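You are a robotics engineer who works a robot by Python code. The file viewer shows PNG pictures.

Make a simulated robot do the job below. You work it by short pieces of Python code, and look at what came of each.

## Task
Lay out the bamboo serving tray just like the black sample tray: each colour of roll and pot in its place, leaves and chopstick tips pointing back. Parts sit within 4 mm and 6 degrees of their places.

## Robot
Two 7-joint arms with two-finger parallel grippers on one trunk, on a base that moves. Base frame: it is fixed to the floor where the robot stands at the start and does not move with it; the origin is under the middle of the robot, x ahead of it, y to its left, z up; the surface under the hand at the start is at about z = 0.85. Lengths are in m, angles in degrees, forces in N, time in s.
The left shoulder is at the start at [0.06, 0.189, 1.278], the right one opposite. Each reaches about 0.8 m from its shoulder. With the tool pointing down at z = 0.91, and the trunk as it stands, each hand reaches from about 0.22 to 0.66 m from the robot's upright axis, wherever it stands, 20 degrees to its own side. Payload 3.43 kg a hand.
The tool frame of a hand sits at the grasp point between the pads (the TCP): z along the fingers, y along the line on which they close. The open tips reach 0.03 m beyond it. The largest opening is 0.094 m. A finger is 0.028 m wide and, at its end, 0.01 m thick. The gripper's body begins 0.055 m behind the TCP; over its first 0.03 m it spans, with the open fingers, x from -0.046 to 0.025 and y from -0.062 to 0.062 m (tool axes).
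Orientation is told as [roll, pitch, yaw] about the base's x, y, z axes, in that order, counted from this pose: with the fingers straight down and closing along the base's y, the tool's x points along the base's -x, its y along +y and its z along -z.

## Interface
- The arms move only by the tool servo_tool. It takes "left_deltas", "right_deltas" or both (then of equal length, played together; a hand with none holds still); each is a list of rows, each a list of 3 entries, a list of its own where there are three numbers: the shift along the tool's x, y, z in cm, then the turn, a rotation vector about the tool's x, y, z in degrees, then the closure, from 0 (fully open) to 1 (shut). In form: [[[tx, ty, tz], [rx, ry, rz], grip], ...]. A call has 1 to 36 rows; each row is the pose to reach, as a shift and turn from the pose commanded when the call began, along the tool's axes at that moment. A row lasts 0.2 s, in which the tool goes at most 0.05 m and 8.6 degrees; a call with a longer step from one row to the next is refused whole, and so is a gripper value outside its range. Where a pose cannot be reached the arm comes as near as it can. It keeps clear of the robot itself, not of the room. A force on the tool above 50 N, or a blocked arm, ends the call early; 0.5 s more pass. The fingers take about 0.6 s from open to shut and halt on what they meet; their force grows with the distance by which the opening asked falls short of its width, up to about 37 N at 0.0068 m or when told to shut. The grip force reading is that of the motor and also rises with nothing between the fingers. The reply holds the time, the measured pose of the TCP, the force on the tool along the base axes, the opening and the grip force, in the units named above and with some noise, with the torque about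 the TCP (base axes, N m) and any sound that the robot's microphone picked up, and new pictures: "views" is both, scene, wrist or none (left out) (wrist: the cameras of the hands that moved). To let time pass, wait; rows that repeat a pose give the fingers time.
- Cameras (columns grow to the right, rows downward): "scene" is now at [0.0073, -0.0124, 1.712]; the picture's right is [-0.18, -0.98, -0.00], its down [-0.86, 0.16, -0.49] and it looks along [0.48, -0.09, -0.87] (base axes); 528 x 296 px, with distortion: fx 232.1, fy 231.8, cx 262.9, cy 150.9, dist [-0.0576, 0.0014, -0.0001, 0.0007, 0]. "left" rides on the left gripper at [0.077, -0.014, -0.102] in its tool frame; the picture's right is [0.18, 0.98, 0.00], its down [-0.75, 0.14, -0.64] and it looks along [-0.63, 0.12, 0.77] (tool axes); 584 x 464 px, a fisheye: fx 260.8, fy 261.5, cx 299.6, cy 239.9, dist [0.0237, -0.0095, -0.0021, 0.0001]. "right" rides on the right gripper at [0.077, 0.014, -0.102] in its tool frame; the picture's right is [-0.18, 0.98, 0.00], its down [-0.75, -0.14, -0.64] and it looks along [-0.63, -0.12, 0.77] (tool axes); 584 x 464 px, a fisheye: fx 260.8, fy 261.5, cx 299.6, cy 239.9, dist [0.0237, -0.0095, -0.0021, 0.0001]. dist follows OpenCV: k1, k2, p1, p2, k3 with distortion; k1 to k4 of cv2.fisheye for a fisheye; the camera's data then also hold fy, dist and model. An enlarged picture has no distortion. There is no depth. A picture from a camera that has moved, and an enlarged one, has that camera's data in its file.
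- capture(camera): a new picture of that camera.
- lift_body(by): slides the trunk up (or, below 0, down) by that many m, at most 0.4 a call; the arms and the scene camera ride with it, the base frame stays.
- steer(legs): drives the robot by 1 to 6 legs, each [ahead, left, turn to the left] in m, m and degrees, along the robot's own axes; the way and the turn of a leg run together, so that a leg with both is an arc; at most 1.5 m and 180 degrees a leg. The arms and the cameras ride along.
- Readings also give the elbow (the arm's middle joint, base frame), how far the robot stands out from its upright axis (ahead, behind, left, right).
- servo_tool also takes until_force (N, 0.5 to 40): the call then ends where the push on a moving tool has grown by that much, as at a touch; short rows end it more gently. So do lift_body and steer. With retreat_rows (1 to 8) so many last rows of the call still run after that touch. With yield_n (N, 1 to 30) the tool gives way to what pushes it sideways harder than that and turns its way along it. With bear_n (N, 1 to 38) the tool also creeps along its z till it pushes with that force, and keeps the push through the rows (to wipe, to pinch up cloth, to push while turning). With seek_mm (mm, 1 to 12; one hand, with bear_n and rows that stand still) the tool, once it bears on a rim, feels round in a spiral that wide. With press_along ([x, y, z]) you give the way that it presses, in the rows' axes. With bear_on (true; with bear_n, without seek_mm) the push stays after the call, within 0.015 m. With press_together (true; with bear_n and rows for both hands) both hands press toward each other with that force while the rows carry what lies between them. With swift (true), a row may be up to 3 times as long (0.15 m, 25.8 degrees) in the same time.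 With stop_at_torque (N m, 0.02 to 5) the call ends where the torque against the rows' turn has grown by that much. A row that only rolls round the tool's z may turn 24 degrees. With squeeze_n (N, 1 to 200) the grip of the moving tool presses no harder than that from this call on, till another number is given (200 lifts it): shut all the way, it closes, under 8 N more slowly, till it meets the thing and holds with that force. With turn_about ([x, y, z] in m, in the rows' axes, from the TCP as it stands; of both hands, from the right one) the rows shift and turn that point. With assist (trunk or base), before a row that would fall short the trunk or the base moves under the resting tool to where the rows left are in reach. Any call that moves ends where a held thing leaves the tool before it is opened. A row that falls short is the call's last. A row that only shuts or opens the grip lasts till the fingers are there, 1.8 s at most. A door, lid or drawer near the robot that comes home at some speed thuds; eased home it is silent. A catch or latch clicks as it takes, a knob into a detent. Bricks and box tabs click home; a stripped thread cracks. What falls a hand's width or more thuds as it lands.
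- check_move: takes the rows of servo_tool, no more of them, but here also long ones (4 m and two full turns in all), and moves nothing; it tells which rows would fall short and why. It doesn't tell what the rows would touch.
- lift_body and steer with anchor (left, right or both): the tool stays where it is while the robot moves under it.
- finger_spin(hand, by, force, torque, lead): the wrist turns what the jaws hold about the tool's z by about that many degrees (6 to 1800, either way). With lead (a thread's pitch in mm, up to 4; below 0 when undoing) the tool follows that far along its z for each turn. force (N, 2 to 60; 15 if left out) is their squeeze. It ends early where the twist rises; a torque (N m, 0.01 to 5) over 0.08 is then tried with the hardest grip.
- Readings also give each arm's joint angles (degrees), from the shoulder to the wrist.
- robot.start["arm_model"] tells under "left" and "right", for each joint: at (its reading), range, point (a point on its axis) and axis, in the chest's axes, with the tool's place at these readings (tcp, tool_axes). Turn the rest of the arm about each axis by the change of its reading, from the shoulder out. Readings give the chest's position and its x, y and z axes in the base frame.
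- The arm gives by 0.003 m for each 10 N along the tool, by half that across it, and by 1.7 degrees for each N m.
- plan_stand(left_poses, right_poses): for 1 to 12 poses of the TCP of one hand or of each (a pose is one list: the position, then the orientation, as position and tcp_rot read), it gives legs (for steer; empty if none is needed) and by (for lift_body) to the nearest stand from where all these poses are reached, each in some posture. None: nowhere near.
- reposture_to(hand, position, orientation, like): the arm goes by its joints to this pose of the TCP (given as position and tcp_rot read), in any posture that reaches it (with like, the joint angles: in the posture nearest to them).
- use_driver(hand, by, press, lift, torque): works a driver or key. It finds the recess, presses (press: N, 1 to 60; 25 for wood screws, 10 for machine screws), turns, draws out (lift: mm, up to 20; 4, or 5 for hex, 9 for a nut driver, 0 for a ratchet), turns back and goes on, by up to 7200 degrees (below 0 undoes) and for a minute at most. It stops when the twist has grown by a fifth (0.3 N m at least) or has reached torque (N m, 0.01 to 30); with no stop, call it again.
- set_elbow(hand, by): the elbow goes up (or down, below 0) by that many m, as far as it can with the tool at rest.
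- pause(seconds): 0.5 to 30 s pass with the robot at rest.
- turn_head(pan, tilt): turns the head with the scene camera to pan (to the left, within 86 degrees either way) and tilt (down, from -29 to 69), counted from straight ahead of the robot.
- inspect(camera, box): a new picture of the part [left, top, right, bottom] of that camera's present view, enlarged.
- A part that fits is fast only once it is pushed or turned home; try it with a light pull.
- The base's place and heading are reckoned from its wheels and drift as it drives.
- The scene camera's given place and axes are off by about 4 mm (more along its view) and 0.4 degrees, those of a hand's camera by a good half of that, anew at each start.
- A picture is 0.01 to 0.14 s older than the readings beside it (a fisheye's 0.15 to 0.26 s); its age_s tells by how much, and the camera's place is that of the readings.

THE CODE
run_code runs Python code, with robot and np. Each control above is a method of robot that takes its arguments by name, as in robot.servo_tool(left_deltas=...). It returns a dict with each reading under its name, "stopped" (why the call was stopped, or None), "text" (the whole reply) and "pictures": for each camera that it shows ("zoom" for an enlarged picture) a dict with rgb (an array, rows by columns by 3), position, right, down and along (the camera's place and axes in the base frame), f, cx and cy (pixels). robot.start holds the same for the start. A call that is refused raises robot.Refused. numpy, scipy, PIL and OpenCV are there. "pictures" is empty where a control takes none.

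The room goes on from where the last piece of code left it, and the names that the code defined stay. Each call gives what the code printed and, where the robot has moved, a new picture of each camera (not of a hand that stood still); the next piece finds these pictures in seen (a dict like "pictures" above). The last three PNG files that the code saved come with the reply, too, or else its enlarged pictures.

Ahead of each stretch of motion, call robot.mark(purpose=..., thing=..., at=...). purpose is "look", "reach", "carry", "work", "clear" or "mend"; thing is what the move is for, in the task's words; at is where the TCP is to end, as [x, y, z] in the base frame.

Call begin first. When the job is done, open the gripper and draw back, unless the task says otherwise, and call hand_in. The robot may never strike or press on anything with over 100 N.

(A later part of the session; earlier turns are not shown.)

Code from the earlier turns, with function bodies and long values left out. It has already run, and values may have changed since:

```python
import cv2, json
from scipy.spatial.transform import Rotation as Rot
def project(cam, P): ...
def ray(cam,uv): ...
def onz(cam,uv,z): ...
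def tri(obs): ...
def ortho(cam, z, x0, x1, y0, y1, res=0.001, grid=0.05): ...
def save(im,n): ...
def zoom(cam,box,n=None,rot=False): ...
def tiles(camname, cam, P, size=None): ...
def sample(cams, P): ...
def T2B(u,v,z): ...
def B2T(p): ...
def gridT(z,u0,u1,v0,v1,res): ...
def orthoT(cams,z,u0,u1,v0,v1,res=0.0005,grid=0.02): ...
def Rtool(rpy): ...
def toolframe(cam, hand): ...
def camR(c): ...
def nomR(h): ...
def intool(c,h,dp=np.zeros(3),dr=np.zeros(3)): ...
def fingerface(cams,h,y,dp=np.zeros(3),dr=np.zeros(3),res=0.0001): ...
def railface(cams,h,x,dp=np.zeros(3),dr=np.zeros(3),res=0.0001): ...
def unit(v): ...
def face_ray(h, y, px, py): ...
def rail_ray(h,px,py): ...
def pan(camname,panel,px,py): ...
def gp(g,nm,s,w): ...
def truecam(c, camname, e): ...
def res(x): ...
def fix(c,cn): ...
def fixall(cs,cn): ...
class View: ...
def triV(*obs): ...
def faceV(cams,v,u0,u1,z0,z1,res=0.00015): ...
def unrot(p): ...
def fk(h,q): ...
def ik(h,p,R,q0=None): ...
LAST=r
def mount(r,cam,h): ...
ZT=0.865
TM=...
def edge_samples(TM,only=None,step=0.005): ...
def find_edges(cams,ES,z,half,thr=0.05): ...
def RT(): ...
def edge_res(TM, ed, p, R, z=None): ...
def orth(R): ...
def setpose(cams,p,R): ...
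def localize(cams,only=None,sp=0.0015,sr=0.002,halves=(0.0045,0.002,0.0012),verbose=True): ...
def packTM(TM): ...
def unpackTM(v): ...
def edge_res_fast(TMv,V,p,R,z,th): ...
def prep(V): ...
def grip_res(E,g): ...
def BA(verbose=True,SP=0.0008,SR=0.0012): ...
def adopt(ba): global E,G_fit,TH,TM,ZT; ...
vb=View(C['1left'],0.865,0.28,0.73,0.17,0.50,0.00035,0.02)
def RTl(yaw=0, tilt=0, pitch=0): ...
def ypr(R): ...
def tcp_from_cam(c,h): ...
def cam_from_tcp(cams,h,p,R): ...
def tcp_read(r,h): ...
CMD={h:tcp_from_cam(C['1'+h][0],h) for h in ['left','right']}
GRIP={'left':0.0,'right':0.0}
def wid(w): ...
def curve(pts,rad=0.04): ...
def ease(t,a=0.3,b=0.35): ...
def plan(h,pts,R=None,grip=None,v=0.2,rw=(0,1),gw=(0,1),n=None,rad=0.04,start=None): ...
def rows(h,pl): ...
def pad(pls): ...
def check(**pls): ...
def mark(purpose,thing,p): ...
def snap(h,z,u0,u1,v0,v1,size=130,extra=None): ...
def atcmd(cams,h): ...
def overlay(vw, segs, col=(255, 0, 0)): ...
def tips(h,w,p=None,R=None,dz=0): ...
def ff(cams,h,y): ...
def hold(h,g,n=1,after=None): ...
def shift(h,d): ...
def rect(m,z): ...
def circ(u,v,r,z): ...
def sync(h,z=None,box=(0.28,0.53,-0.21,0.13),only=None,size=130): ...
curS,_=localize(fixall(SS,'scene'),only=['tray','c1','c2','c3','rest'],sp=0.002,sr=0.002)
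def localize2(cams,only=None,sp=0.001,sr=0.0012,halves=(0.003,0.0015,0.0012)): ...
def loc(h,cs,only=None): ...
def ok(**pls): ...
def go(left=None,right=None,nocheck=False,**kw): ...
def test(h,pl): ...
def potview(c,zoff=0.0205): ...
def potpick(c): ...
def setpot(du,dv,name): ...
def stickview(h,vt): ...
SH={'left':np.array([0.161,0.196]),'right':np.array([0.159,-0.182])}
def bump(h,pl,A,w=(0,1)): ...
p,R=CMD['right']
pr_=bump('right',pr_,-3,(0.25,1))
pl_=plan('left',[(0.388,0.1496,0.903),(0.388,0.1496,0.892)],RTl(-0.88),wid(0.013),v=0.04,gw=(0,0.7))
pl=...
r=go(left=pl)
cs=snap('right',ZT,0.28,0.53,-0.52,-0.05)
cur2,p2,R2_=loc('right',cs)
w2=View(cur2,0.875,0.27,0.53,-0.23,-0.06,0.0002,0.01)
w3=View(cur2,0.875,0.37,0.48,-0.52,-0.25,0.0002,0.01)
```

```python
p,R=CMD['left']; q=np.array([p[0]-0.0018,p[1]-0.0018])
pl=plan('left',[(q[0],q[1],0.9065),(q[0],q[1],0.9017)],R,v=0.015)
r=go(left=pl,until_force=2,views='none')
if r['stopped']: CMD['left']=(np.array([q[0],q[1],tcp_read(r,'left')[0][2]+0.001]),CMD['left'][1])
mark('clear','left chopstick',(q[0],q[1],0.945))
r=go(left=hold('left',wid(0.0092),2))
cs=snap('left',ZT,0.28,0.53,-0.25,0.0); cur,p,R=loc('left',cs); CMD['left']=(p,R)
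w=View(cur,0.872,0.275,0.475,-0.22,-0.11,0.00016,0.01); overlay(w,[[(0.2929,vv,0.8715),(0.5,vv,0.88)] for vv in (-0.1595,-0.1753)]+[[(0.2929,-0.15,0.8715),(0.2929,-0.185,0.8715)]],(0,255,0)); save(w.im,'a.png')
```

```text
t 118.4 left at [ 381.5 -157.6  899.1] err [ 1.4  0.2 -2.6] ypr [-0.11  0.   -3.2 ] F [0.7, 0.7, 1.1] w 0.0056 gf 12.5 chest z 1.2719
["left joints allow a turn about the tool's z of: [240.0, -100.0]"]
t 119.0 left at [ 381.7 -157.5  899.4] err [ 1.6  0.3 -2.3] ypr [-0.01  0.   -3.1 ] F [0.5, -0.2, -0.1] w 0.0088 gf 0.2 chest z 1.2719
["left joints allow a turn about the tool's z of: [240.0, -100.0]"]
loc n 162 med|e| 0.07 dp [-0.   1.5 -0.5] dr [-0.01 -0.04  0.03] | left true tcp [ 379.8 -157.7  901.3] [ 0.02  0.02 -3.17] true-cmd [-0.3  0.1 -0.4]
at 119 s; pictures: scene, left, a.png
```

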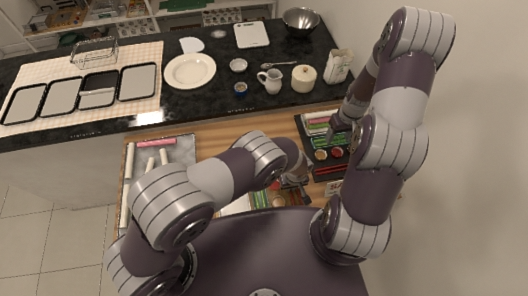

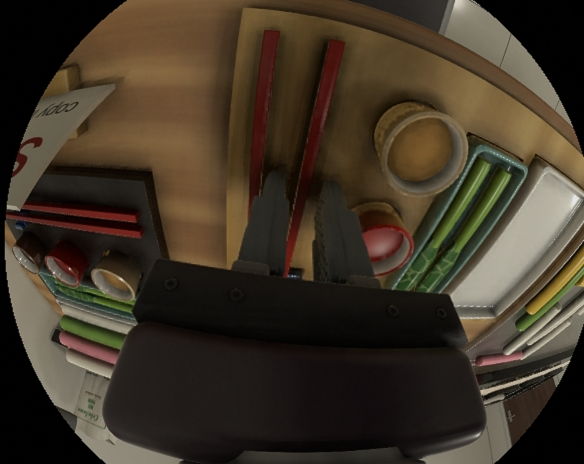

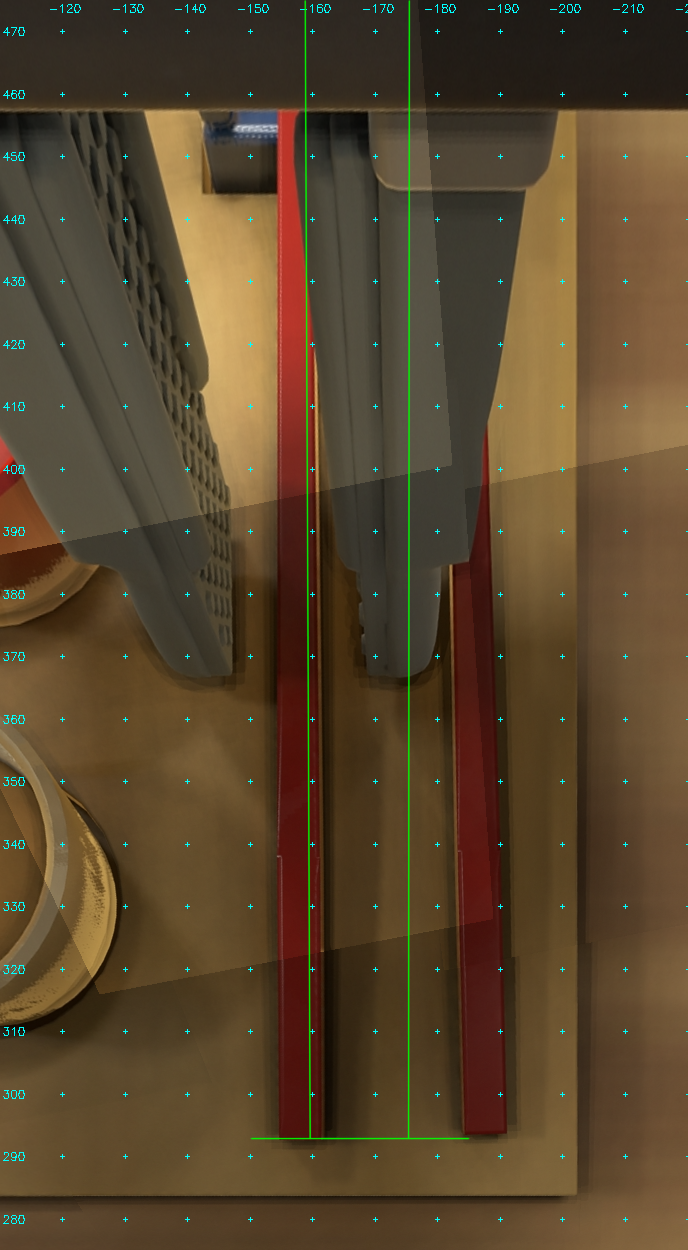

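```python
p,R=CMD['left']
mark('mend','right chopstick, pushed aside',(0.381,-0.186,0.902))
pl=plan('left',[(p[0]-0.0008,p[1],0.921),(0.380,-0.1865,0.921),(0.380,-0.1865,0.915)],R,v=0.07,rad=0.008)
k=len(pl)//2; pl=[(a,b,c if i<k else wid(0.016)) for i,(a,b,c) in enumerate(pl)]
r=go(left=pl)
cs=snap('left',ZT,0.28,0.53,-0.25,0.0); cur,p,R=loc('left',cs); CMD['left']=(p,R)
w=View(cur,0.873,0.275,0.475,-0.22,-0.11,0.00016,0.01); overlay(w,[[(0.2929,vv,0.8715),(0.5,vv,0.88)] for vv in (-0.1595,-0.1753)]+[[(0.2929,-0.15,0.8715),(0.2929,-0.185,0.8715)]],(0,255,0)); save(w.im,'a.png')
cs=snap('right',ZT,0.28,0.53,-0.25,-0.05); cur2,p2,R2_=loc('right',cs)
w2=View(cur2,0.878,0.40,0.53,-0.23,-0.06,0.0002,0.01); overlay(w2,[[(0.2929,vv,0.8715),(0.5,vv,0.881)] for vv in (-0.1595,-0.1753)],(0,255,0)); save(w2.im,'b.png')
```

```text
t 120.4 left at [ 383.  -187.9  914.3] err [ 3.  -1.4 -0.7] ypr [-0.01  0.1  -3.1 ] F [0.1, 0.3, 0.2] w 0.0161 gf 0.0 chest z 1.2719
["left joints allow a turn about the tool's z of: [240.0, -100.0]"]
loc n 153 med|e| 0.05 dp [0.  2.8 0.3] dr [ 0.04 -0.03  0.05] | left true tcp [ 380.1 -186.6  917.2] [ 0.01  0.25 -3.08] true-cmd [ 0.1 -0.1  2.2]
loc n 152 med|e| 0.07 dp [ 0.2 -0.5  0.8] dr [ 0.   -0.02 -0.03] | right true tcp [ 479.7 -340.5 1038.2] [ 0.12  0.24 -0.02] true-cmd [-0.3 -0.5 -1.8]
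at 120 s; pictures: scene, left, a.png, b.png
```

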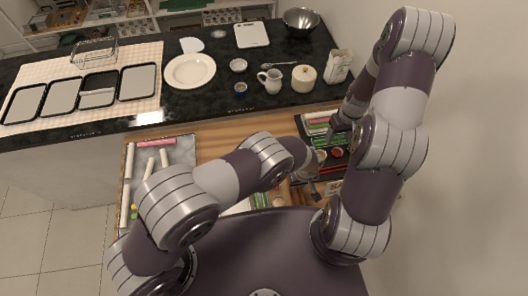

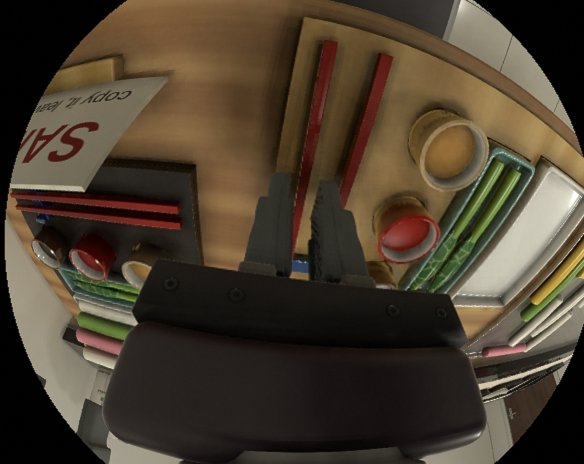

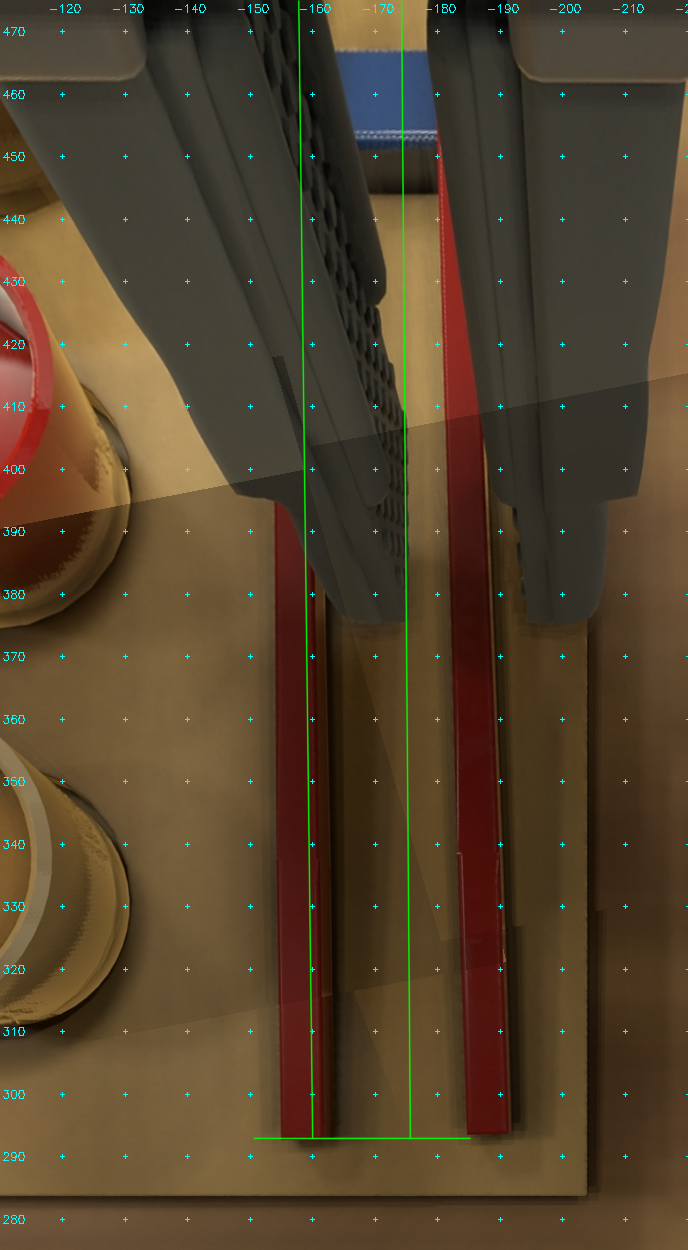

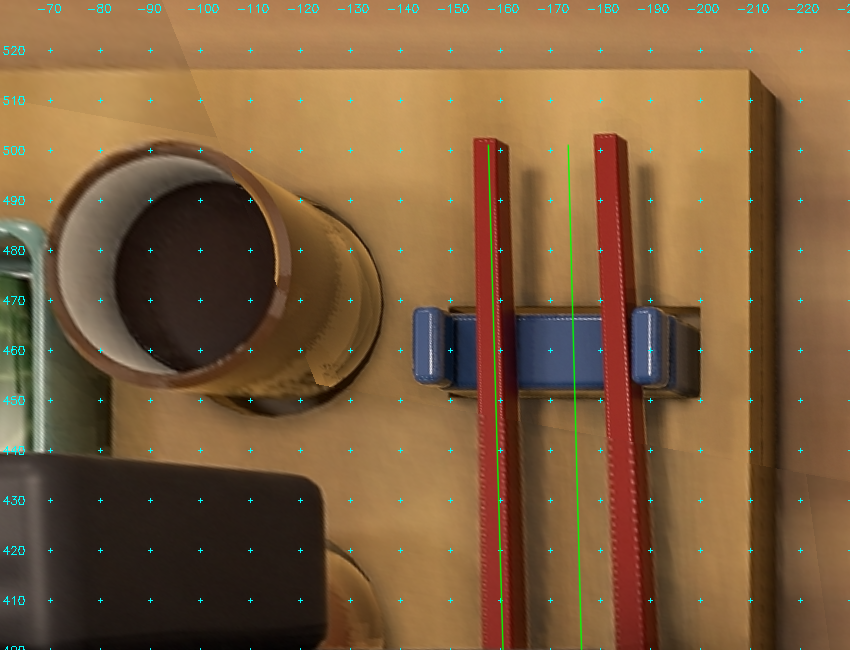

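```python
pl=plan('left',[(0.380,-0.1851,0.9017)],RTl(1.55,0,-3.2),v=0.025)
r=go(left=pl,until_force=2.5,views='none'); assert not r['stopped']
r=go(left=hold('left',1.0,2),squeeze_n=12,views='none'); assert 0.003<r['left_gripper_width']<0.009
pl=plan('left',[(0.380,-0.1845,0.9085),(0.3795,-0.1753,0.9085)],RTl(0,0,-3.2),v=0.025,rad=0.003,rw=(0.3,1))
r=go(left=pl)
cs=snap('left',ZT,0.28,0.53,-0.25,0.0); cur,p,R=loc('left',cs); CMD['left']=(p,R)
w=View(cur,0.878,0.275,0.475,-0.22,-0.11,0.00016,0.01); overlay(w,[[(0.2929,-0.1753,0.878),(0.5,-0.1753,0.887)]]+[[(0.2929,-0.17,0.878),(0.2929,-0.18,0.878)]],(0,255,0)); save(w.im,'a.png')
cs=snap('right',ZT,0.28,0.53,-0.25,-0.05); cur2,p2,R2_=loc('right',cs)
w2=View(cur2,0.878,0.33,0.53,-0.23,-0.10,0.0002,0.01); overlay(w2,[[(0.2929,-0.1753,0.878),(0.5,-0.1753,0.8875)]],(0,255,0)); save(w2.im,'b.png')
```

```text
t 121.7 left at [ 382.3 -186.2  898.8] err [ 2.3 -1.1 -2.9] ypr [ 1.57 -0.2  -3.2 ] F [-0.5, -0.3, 0.0] w 0.0161 gf 0.1 chest z 1.2719
["left joints allow a turn about the tool's z of: [240.0, -100.0]"]
t 123.4 left at [ 383.  -186.1  899.5] err [ 3.  -1.  -2.2] ypr [ 1.68 -0.1  -3.5 ] F [-0.3, -0.9, 0.8] w 0.0057 gf 11.8 chest z 1.2719
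["left joints allow a turn about the tool's z of: [240.0, -100.0]"]
t 124.8 left at [ 381.9 -176.8  905.3] err [ 2.4 -1.5 -3.2] ypr [ 0.08 -0.1  -3.4 ] F [-0.6, 0.4, -0.5] w 0.0057 gf 11.9 chest z 1.2719
["left joints allow a turn about the tool's z of: [240.0, -100.0]"]
loc n 167 med|e| 0.08 dp [-0.5  0.5  0.3] dr [-0.01 -0.04  0.15] | left true tcp [ 378.7 -176.   906.5] [ 0.27 -0.06 -3.49] true-cmd [-0.8 -0.7 -2. ]
loc n 160 med|e| 0.07 dp [0.1 0.1 0.9] dr [-0.   -0.01 -0.02] | right true tcp [ 479.6 -340.2 1038.2] [ 0.12  0.26 -0.01] true-cmd [-0.4 -0.2 -1.8]
at 125 s; pictures: scene, left, a.png, b.png
```

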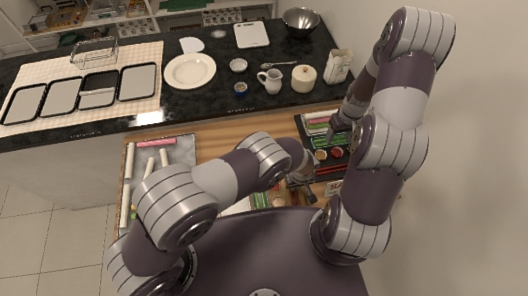

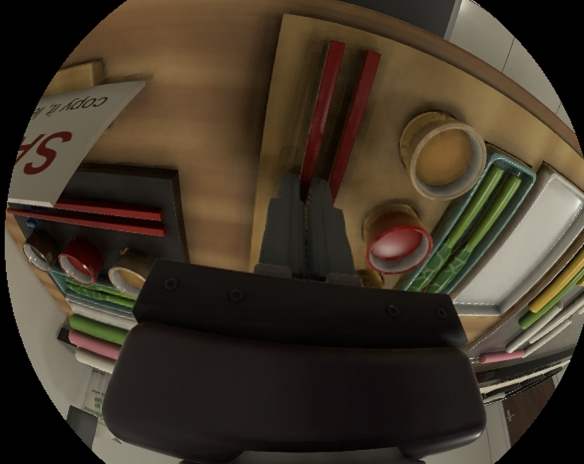

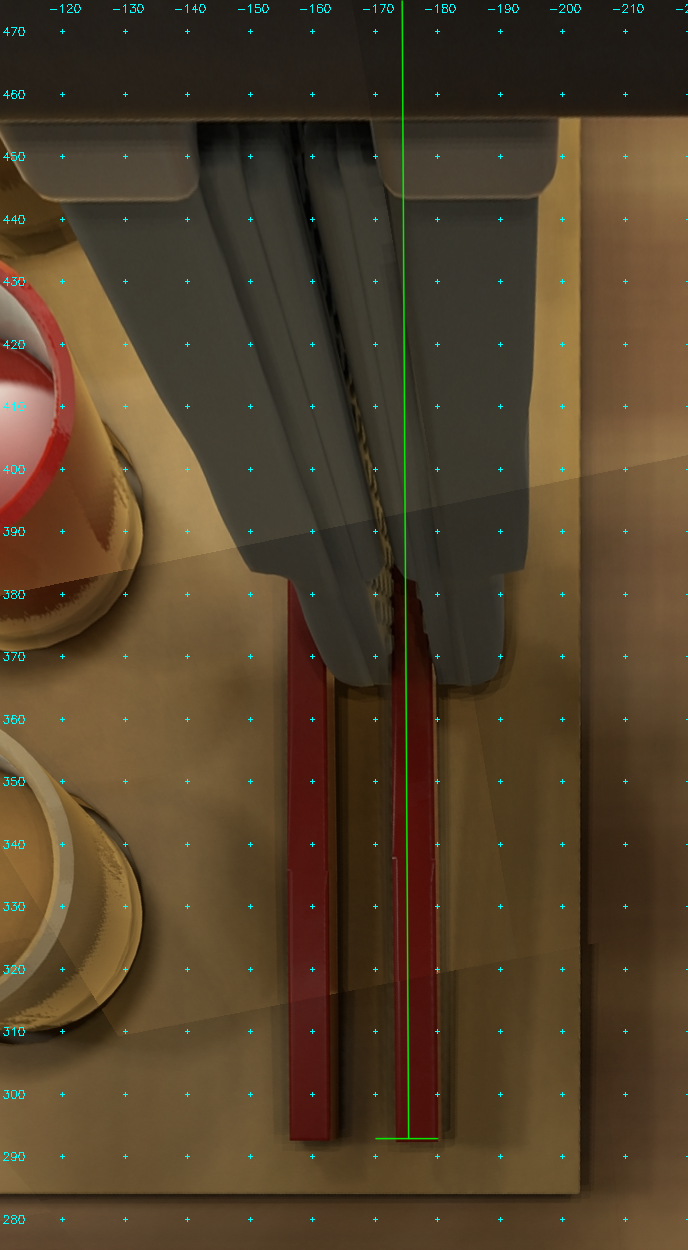

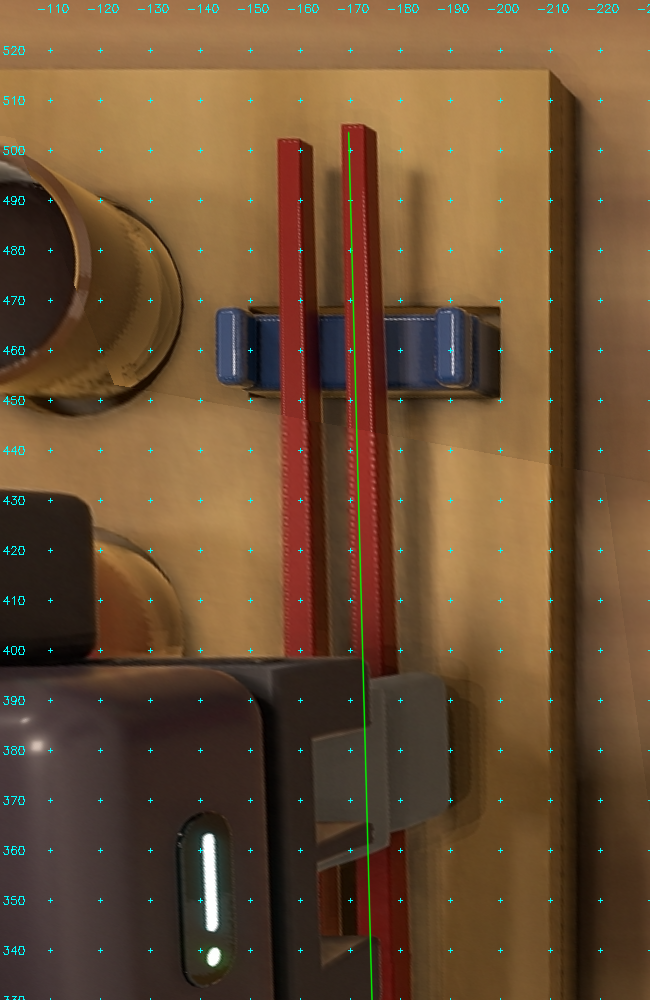

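```python
p,R=CMD['left']
pl=plan('left',[(p[0]+0.0003,p[1]+0.0006,p[2]+0.0012)],R,n=1)
pl+=hold('left',1.0,1,pl)+hold('left',wid(0.013),3,pl)
r=go(left=pl)
cs=snap('left',ZT,0.28,0.53,-0.25,0.0); cur,p,R=loc('left',cs); CMD['left']=(p,R)
w=View(cur,0.873,0.275,0.475,-0.22,-0.11,0.00016,0.01); overlay(w,[[(0.2929,vv,0.8715),(0.5,vv,0.88)] for vv in (-0.1595,-0.1753)]+[[(0.2929,-0.15,0.8715),(0.2929,-0.185,0.8715)]],(0,255,0)); save(w.im,'a.png')
cs=snap('right',ZT,0.28,0.53,-0.25,-0.05); cur2,p2,R2_=loc('right',cs)
w2=View(cur2,0.878,0.40,0.53,-0.23,-0.06,0.0002,0.01); overlay(w2,[[(0.2929,vv,0.8715),(0.5,vv,0.881)] for vv in (-0.1595,-0.1753)],(0,255,0)); save(w2.im,'b.png')
```

```text
t 126.1 left at [ 382.3 -175.5  906. ] err [ 3.2 -0.1 -1.7] ypr [ 0.09  0.   -3.3 ] F [-0.2, 0.2, -0.2] w 0.0124 gf 0.0 chest z 1.2719
["left joints allow a turn about the tool's z of: [240.0, -100.0]"]
loc n 163 med|e| 0.06 dp [1.1 1.1 0.8] dr [-0.01 -0.05  0.05] | left true tcp [ 379.4 -174.9  908.2] [ 0.15 -0.05 -3.36] true-cmd [0.4 0.5 0.5]
loc n 158 med|e| 0.07 dp [0.1 0.  0.9] dr [-0.   -0.01 -0.02] | right true tcp [ 479.6 -340.2 1038.1] [ 0.12  0.26 -0.01] true-cmd [-0.4 -0.2 -1.9]
at 126 s; pictures: scene, left, a.png, b.png
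```

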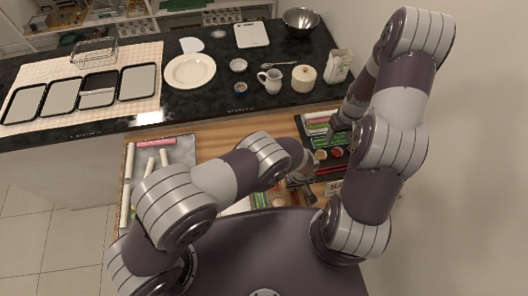

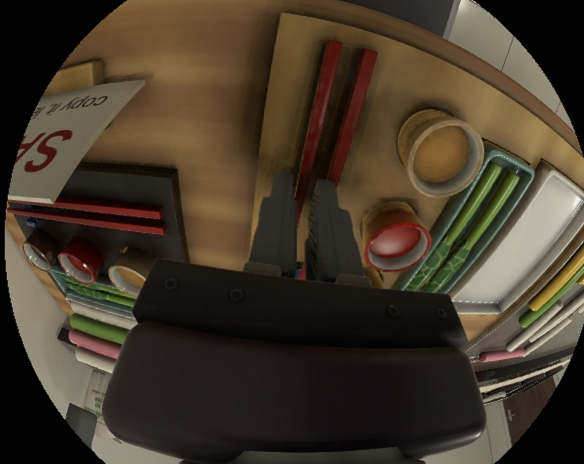

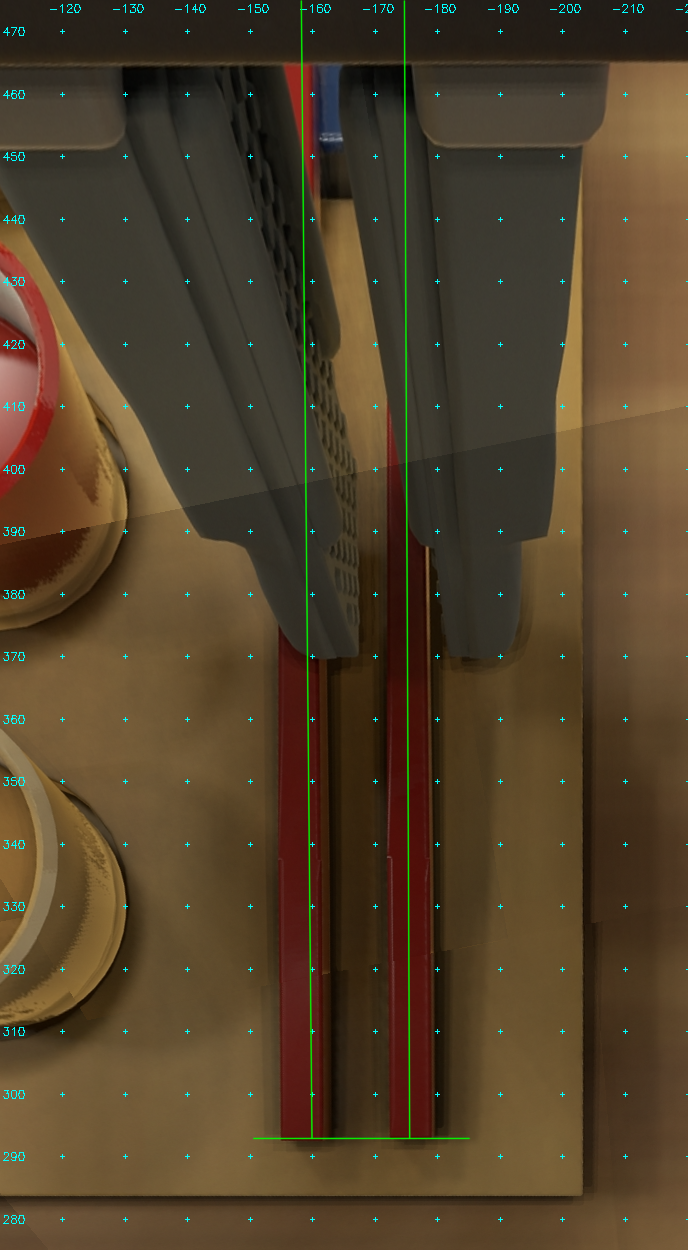

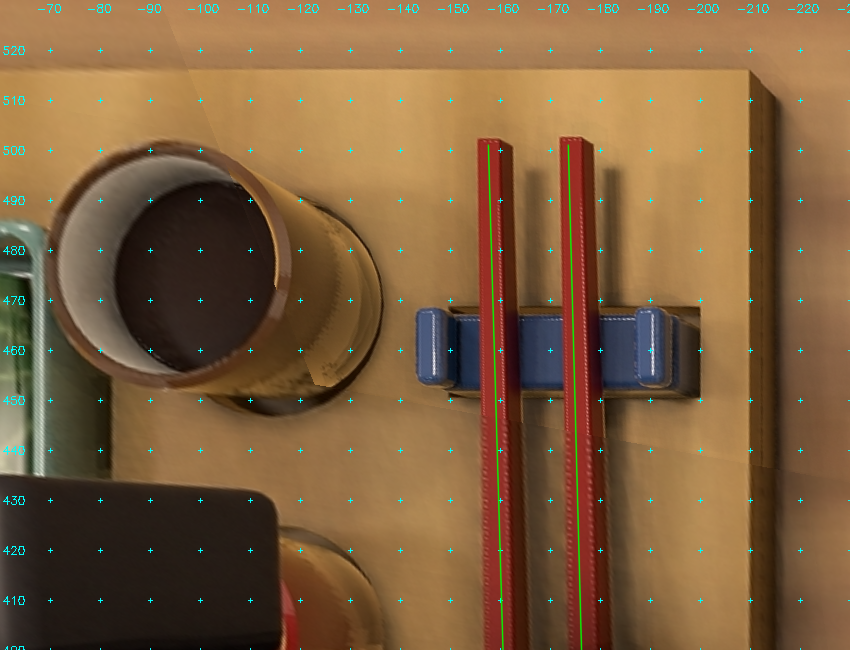

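```python
Rc=Rot.from_euler('z',-9.8,degrees=True).as_matrix(); pc_=np.array([0.1028,-0.0109,1.272])
def ikT(h,p,R,q0=None):
    return ik(h,Rc.T@(RT()@np.array(p)-pc_),Rc.T@RT()@R,q0)
def tcp_for(c,R,e=0.0015): return np.array(c)-R[:,2]*(0.03-e)
VC=(TM['big'][2]+TM['big'][3])/2; UC=(TM['big'][0]+TM['big'][1])/2; print(UC,VC)
for tilt in (-28,-10,0,10,28):
    for c in [(UC,VC-0.039,0.873),(UC,VC+0.013,0.873),(UC,VC,0.915)]:
        R=RTl(0,tilt); q,e=ikT('left',tcp_for(c,R),R,[-10,45,30,90,0,20,10]); print(tilt,np.round(c,3),np.round(q),round(e,2))
# roll axes from the two first views (centre height 0.8653)
def rollends(vw,a,b): 
    A=vw.P(*a); B=vw.P(*b); m=(A+B)/2; d=B-A
    return np.round(m*1000,1),round(np.degrees(np.arctan2(d[1],d[0])),1),round(np.linalg.norm(d)*1000,1)
for n,a_,b_ in [('W1',(582,709),(504,238)),('W2',(286,799),(382,337)),('W3',(116,551),(118,72)),('W4',(110,1109),(114,634)),('G1',(748,1011),(748,538)),('Y1',(846,1157),(845,683)),('Y2',(668,898),(190,901)),('G2',(674,1009),(196,1004)),('P1',(741,1183),(266,1181))]:
    print(n,rollends(vb,a_,b_))
save(np.zeros((8,8,3),np.uint8),'a.png')
```

```text
0.40249756858342134 0.05607029788436622
-28 [0.402 0.017 0.873] [-16.  16.  92.  66.  93.  27. -76.] 0.0
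-28 [0.402 0.069 0.873] [ -4.  15.  92.  68.  85.  28. -80.] 0.0
-28 [0.402 0.056 0.915] [ -7.   3.  92.  76.  80.  28. -70.] 0.0
-10 [0.402 0.017 0.873] [-30.  12.  92.  63.  45.  12. -14.] 0.0
-10 [0.402 0.069 0.873] [-19.   9.  92.  69.  56.  11. -36.] 0.0
-10 [0.402 0.056 0.915] [-22.   0.  89.  77.  43.  14. -19.] 0.0
0 [0.402 0.017 0.873] [-36.  44.  38. 101.  -1.  -2.  38.] 0.0
0 [0.402 0.069 0.873] [-27.  40.  43. 103.  -0.  -6.  28.] 0.0
0 [0.402 0.056 0.915] [-30.  34.  39. 109.  -1.  -2.  31.] 0.0
10 [0.402 0.017 0.873] [-42.  35.  57.  80. -25.  17.  67.] 0.0
10 [0.402 0.069 0.873] [-35.  24.  72.  76. -31.  16.  65.] 0.0
10 [0.402 0.056 0.915] [-37.  22.  61.  88. -28.  17.  64.] 0.0
28 [0.402 0.017 0.873] [-50.  52.  38.  78. -29.  38.  77.] 0.0
28 [0.402 0.069 0.873] [-44.  44.  50.  79. -37.  34.  80.] 0.0
28 [0.402 0.056 0.915] [-46.  39.  44.  86. -33.  36.  77.] 0.0
W1 (array([564.3, 310. , 865. ]), np.float64(9.4), np.float64(167.1))
W2 (array([531.2, 383.1, 865. ]), np.float64(-11.7), np.float64(165.2))
W3 (array([621., 459., 865.]), np.float64(-0.2), np.float64(167.7))
W4 (array([425. , 460.8, 865. ]), np.float64(-0.5), np.float64(166.3))
G1 (array([458.9, 238.2, 865. ]), np.float64(0.0), np.float64(165.5))
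Y1 (array([408. , 204.1, 865. ]), np.float64(0.1), np.float64(165.9))
Y2 (array([415.2, 349.8, 865. ]), np.float64(90.4), np.float64(167.3))
G2 (array([377.7, 347.8, 865. ]), np.float64(89.4), np.float64(167.3))
P1 (array([316.3, 323.8, 865. ]), np.float64(89.8), np.float64(166.3))
at 126 s; pictures: a.png
```

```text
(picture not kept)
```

```python
ZR=0.8653
p,R=CMD['left']
mark('reach','white roll (bottom row, left)',(0.5643,0.310,0.8938))
pl=plan('left',[(p[0],p[1],0.955),(0.5643,0.310,0.96),(0.5643,0.310,0.922)],RTl(9.4),wid(0.038),v=0.24,rad=0.03,rw=(0.45,0.92),gw=(0.15,0.3))
r=go(left=pl); print(r['left_joint angles'])
def rollpick(c,yaw,w_open,box=None):
    d=np.array([np.cos(np.radians(yaw)),np.sin(np.radians(yaw))]); n=np.array([-d[1],d[0]]); c=np.array(c[:2])
    ex=np.abs(d)*0.1+np.abs(n)*0.055; b=box or (c[0]-ex[0],c[0]+ex[0],c[1]-ex[1],c[1]+ex[1])
    cs=snap('left',ZR,*b); w=View(atcmd(cs,'left'),ZR,*b,0.00018,0.01)
    overlay(w,[[np.r_[c+s*0.083*d+t*0.012*n,ZR] for s,t in [(-1,-1),(1,-1),(1,1),(-1,1),(-1,-1)]],[np.r_[c-0.09*d,ZR],np.r_[c+0.09*d,ZR]]],(255,0,0))
    save(w.im,'a.png'); print('cam',w.o); return cs,w
cs,w=rollpick((0.5643,0.310),9.4,0.038)
```

```text
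t 130.0 left at [570.  309.7 917.7] err [ 5.7 -0.3 -4.3] ypr [ 9.09 -0.1  -0.1 ] F [0.2, 0.9, -0.8] w 0.0379 gf 0.1 chest z 1.2707
["left joints allow a turn about the tool's z of: [160.0, -180.0]"]
[16.2, 41.0, 52.9, 57.4, 0.3, 28.6, -6.9]
cam [0.49   0.282  1.0256]
at 130 s; pictures: scene, left, a.png
```

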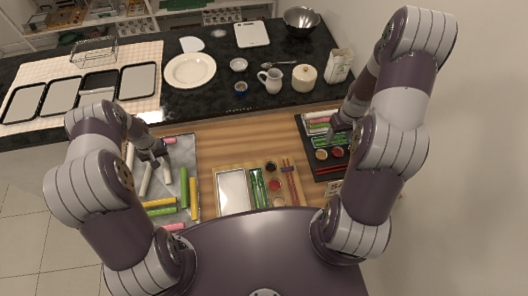

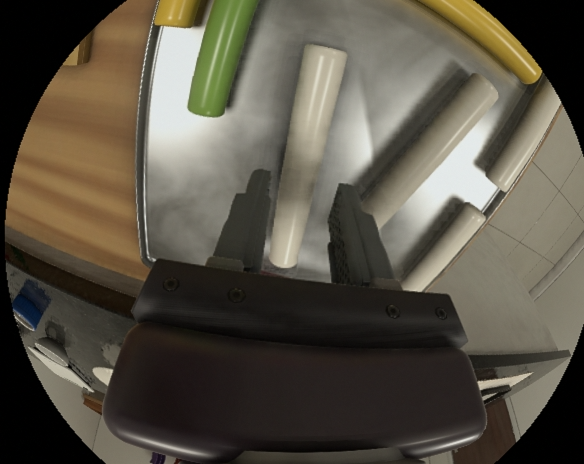

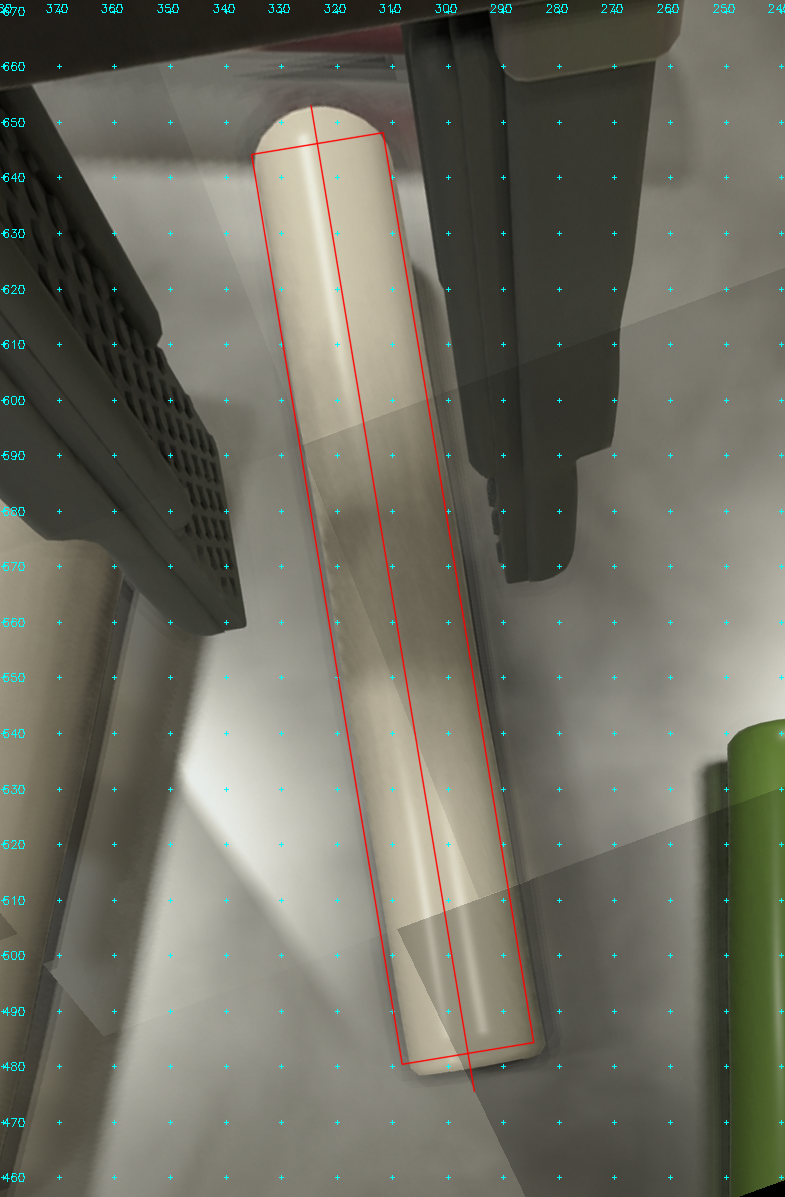

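```python
RR=0.012; HL=0.0825
def roll_pts(c,yaw,pitch=0,r=None,hl=None):
    r=r or RR; hl=hl or HL
    d=np.array([np.cos(np.radians(yaw)),np.sin(np.radians(yaw)),np.sin(np.radians(pitch))]); d=unit(d); n=unit(np.cross([0,0,1],d)); k=np.cross(d,n); P=[]
    for s in (-1,1):
        for b in np.linspace(0,np.pi/2,5):
            rr=r-0.003+0.003*np.cos(b); l=hl-0.003+0.003*np.sin(b)
            for a in np.linspace(0,2*np.pi,48,endpoint=False): P.append(np.array(c)+s*l*d+rr*(np.cos(a)*n+np.sin(a)*k))
    return np.array(P)
def draw_roll(vw,c,yaw,col=(255,0,0),**k):
    P=roll_pts(c,yaw,**k); d=P-vw.o; q=vw.o+d*((vw.z-vw.o[2])/d[:,2])[:,None]
    px=np.stack([(vw.v1-q[:,1])/vw.res,(vw.u1-q[:,0])/vw.res],1).astype(np.float32)
    cv2.polylines(vw.im,[np.round(cv2.convexHull(px)*16).astype(np.int32)],True,col,1,cv2.LINE_AA,4)
OFFR=np.array([-0.0031,0.0004,0.0018]); OFFC=np.array([-0.0031,0.0004,0.0012])
def est(h,cs):
    p1,R1=tcp_read(LAST,h); p2,R2=tcp_from_cam(fix(cs[0],h),h)
    p=(p1+OFFR+p2+OFFC)/2; R=Rot.from_matrix([R1,R2]).mean().as_matrix()
    print('est',np.round(p*1000,1),ypr(R),'est-cmd',np.round((p-CMD[h][0])*1000,1),'spread',np.round((p1+OFFR-p2-OFFC)*1000,1)); return p,R
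def showroll(cs,c,yaw,n='a.png',others=()):
    d=np.array([np.cos(np.radians(yaw)),np.sin(np.radians(yaw))]); nn=np.array([-d[1],d[0]])
    ex=np.abs(d)*0.105+np.abs(nn)*0.05; b=(c[0]-ex[0],c[0]+ex[0],c[1]-ex[1],c[1]+ex[1])
    w=View(atcmd(cs,'left'),ZR,*b,0.00018,0.01); draw_roll(w,(c[0],c[1],ZR),yaw)
    for o,y in others: draw_roll(w,(o[0],o[1],ZR),y,(0,0,255))
    save(w.im,n); return w
CMD['left']=est('left',cs)
w=showroll(cs,(0.5643,0.310),9.4)
```

```text
est [566.7 309.5 919.2] [ 9.15 -0.07 -0.08] est-cmd [ 2.4 -0.5 -2.8] spread [0.4 1.1 0.5]
at 130 s; pictures: a.png
```

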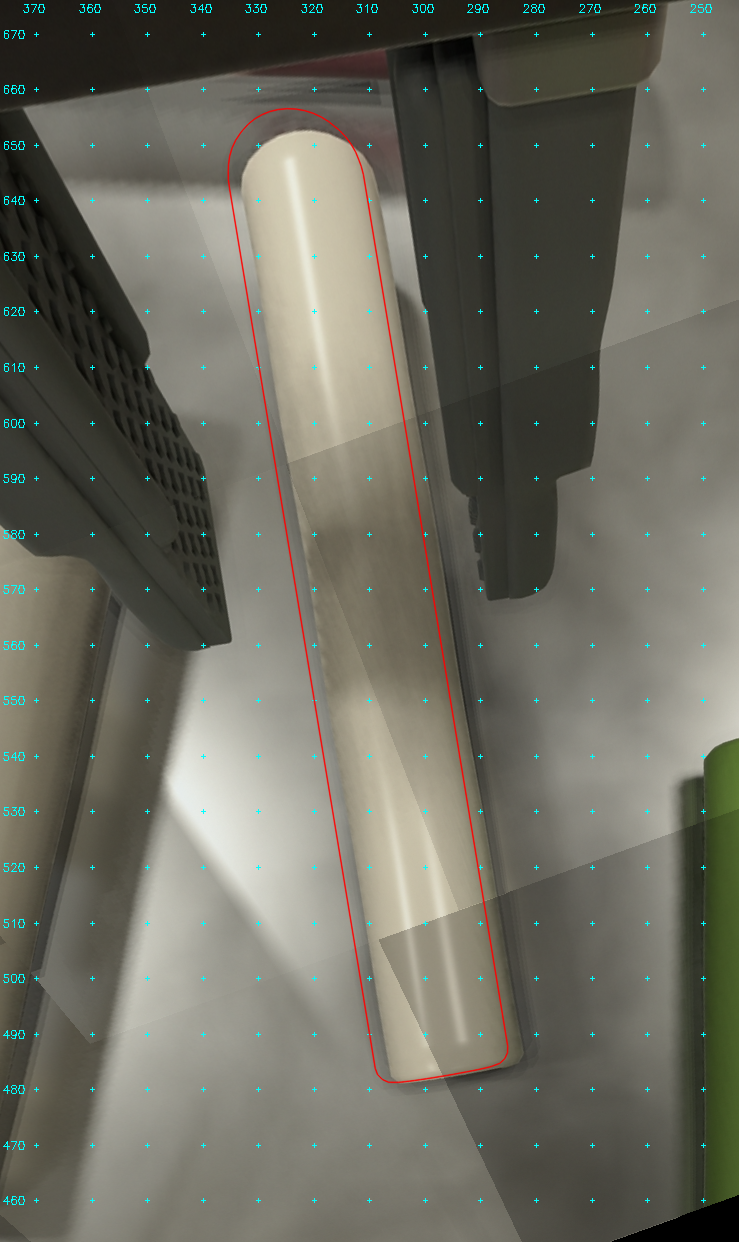

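```python
HL=0.0806
c=(0.5626,0.3074); w=showroll(cs,c,9.55)
def griproll(c,yaw,wopen=0.034,e=0.002,tilt=0,pre=None,guard=3):
    R=RTl(yaw,tilt); q=tcp_for((c[0],c[1],ZR),R,e)
    pts=(pre or [])+[q-R[:,2]*0.014,q]
    pl=plan('left',pts,R,v=0.04,rad=0.008,rw=(0,0.5))
    r=go(left=pl,until_force=guard,views='none') if guard else go(left=pl,views='none')
    assert not r['stopped']
    r=go(left=hold('left',1.0,2),squeeze_n=8); print(r.get('left_mean force'),r['left_joint angles'])
    return r
r=griproll(c,9.55,guard=0)
```

```text
t 131.3 left at [563.8 307.5 891.5] err [ 1.2  0.1 -1.8] ypr [ 9.59 -0.1   0.  ] F [0.7, -0.6, -0.2] w 0.0379 gf 0.1 chest z 1.2707
["left joints allow a turn about the tool's z of: [160.0, -170.0]"]
t 133.1 left at [564.9 308.6 892.7] err [ 2.3  1.2 -0.6] ypr [9.59 0.   0.1 ] F [0.8, 0.9, 0.1] w 0.0243 gf 10.3 chest z 1.2707
["left joints allow a turn about the tool's z of: [160.0, -170.0]"]
[0.1, -0.04, -0.12] [16.1, 45.0, 53.0, 55.5, 0.0, 26.6, -6.1]
at 133 s; pictures: scene, left, a.png
```

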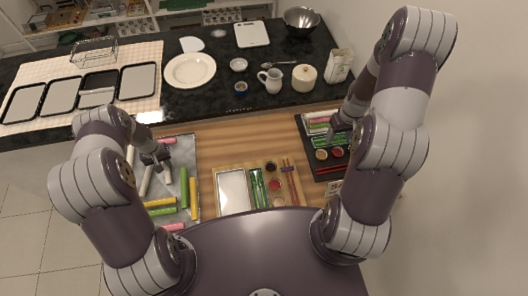

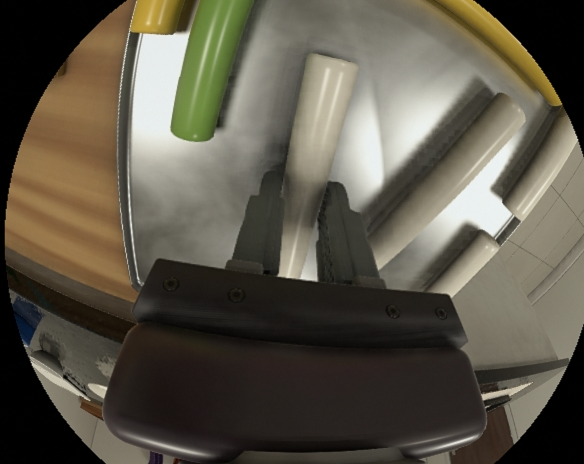

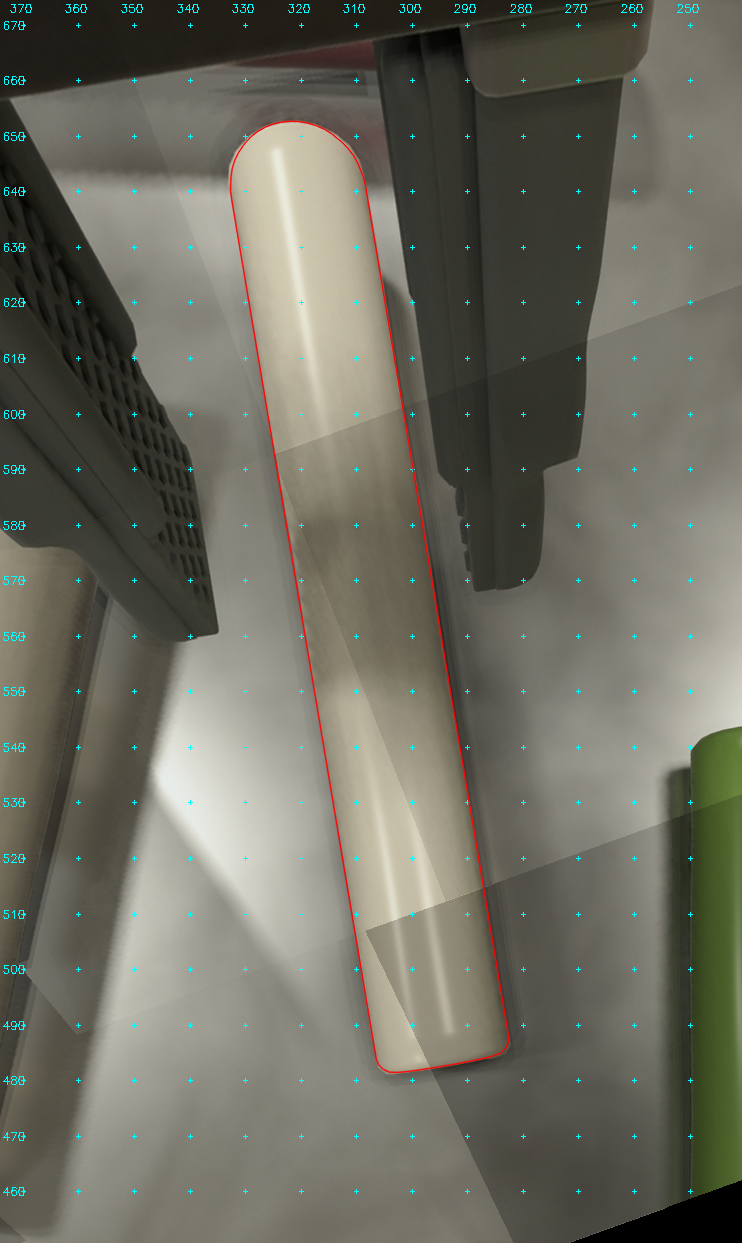

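```python
def inhand(cs,e=0.002,dx=0.0,n='a.png'):
    p=np.array([0.5,0,0.9]); R=RTl(0); cc=cam_from_tcp(cs,'left',p,R); z=0.87+e
    w=View(cc,z,0.405,0.56,-0.035,0.035,0.00013,0.01); draw_roll(w,(0.5+dx,0,z),0); 
    if n: save(w.im,n)
    return w
def snap_hand():
    p,R=CMD['left']; X,Y=np.meshgrid(np.arange(-0.06,0.095,0.004),np.arange(-0.02,0.021,0.004))
    P=np.stack([X,Y,np.full_like(X,0.028)],-1).reshape(-1,3)
    base=robot.capture(camera='left')['pictures']['left']
    return [base]+tiles('left',cam_from_tcp([base],'left',p,R)[0],(p+P@R.T)@RT().T,110)
hs=snap_hand(); inhand(hs)
cs=snap('right',0.89,0.58,0.73,-0.52,-0.24)
cs2=setpose(cs,cur2[0]['position'],camR(cur2[0]))
w=View(cs2,0.8725,0.57,0.75,-0.44,-0.25,0.00016,0.01)
US=0.3902+(VC-TM['tray'][2]); VS=-0.2630-(UC-TM['tray'][0]); print(US,VS)
for dv,z in [(-0.039,0.8725),(-0.026,0.892),(-0.013,0.9115),(0,0.931)]: draw_roll(w,(US+dv,VS,z),90)
save(w.im,'b.png')
w=View(curS,0.8725,0.58,0.73,-0.53,-0.27,0.0002,0.01)
for dv,z in [(-0.039,0.8725),(-0.026,0.892),(-0.013,0.9115),(0,0.931)]: draw_roll(w,(US+dv,VS,z),90)
save(w.im,'c.png')
```

```text
0.6501782729838148 -0.38247684280299094
at 133 s; pictures: a.png, b.png, c.png
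```

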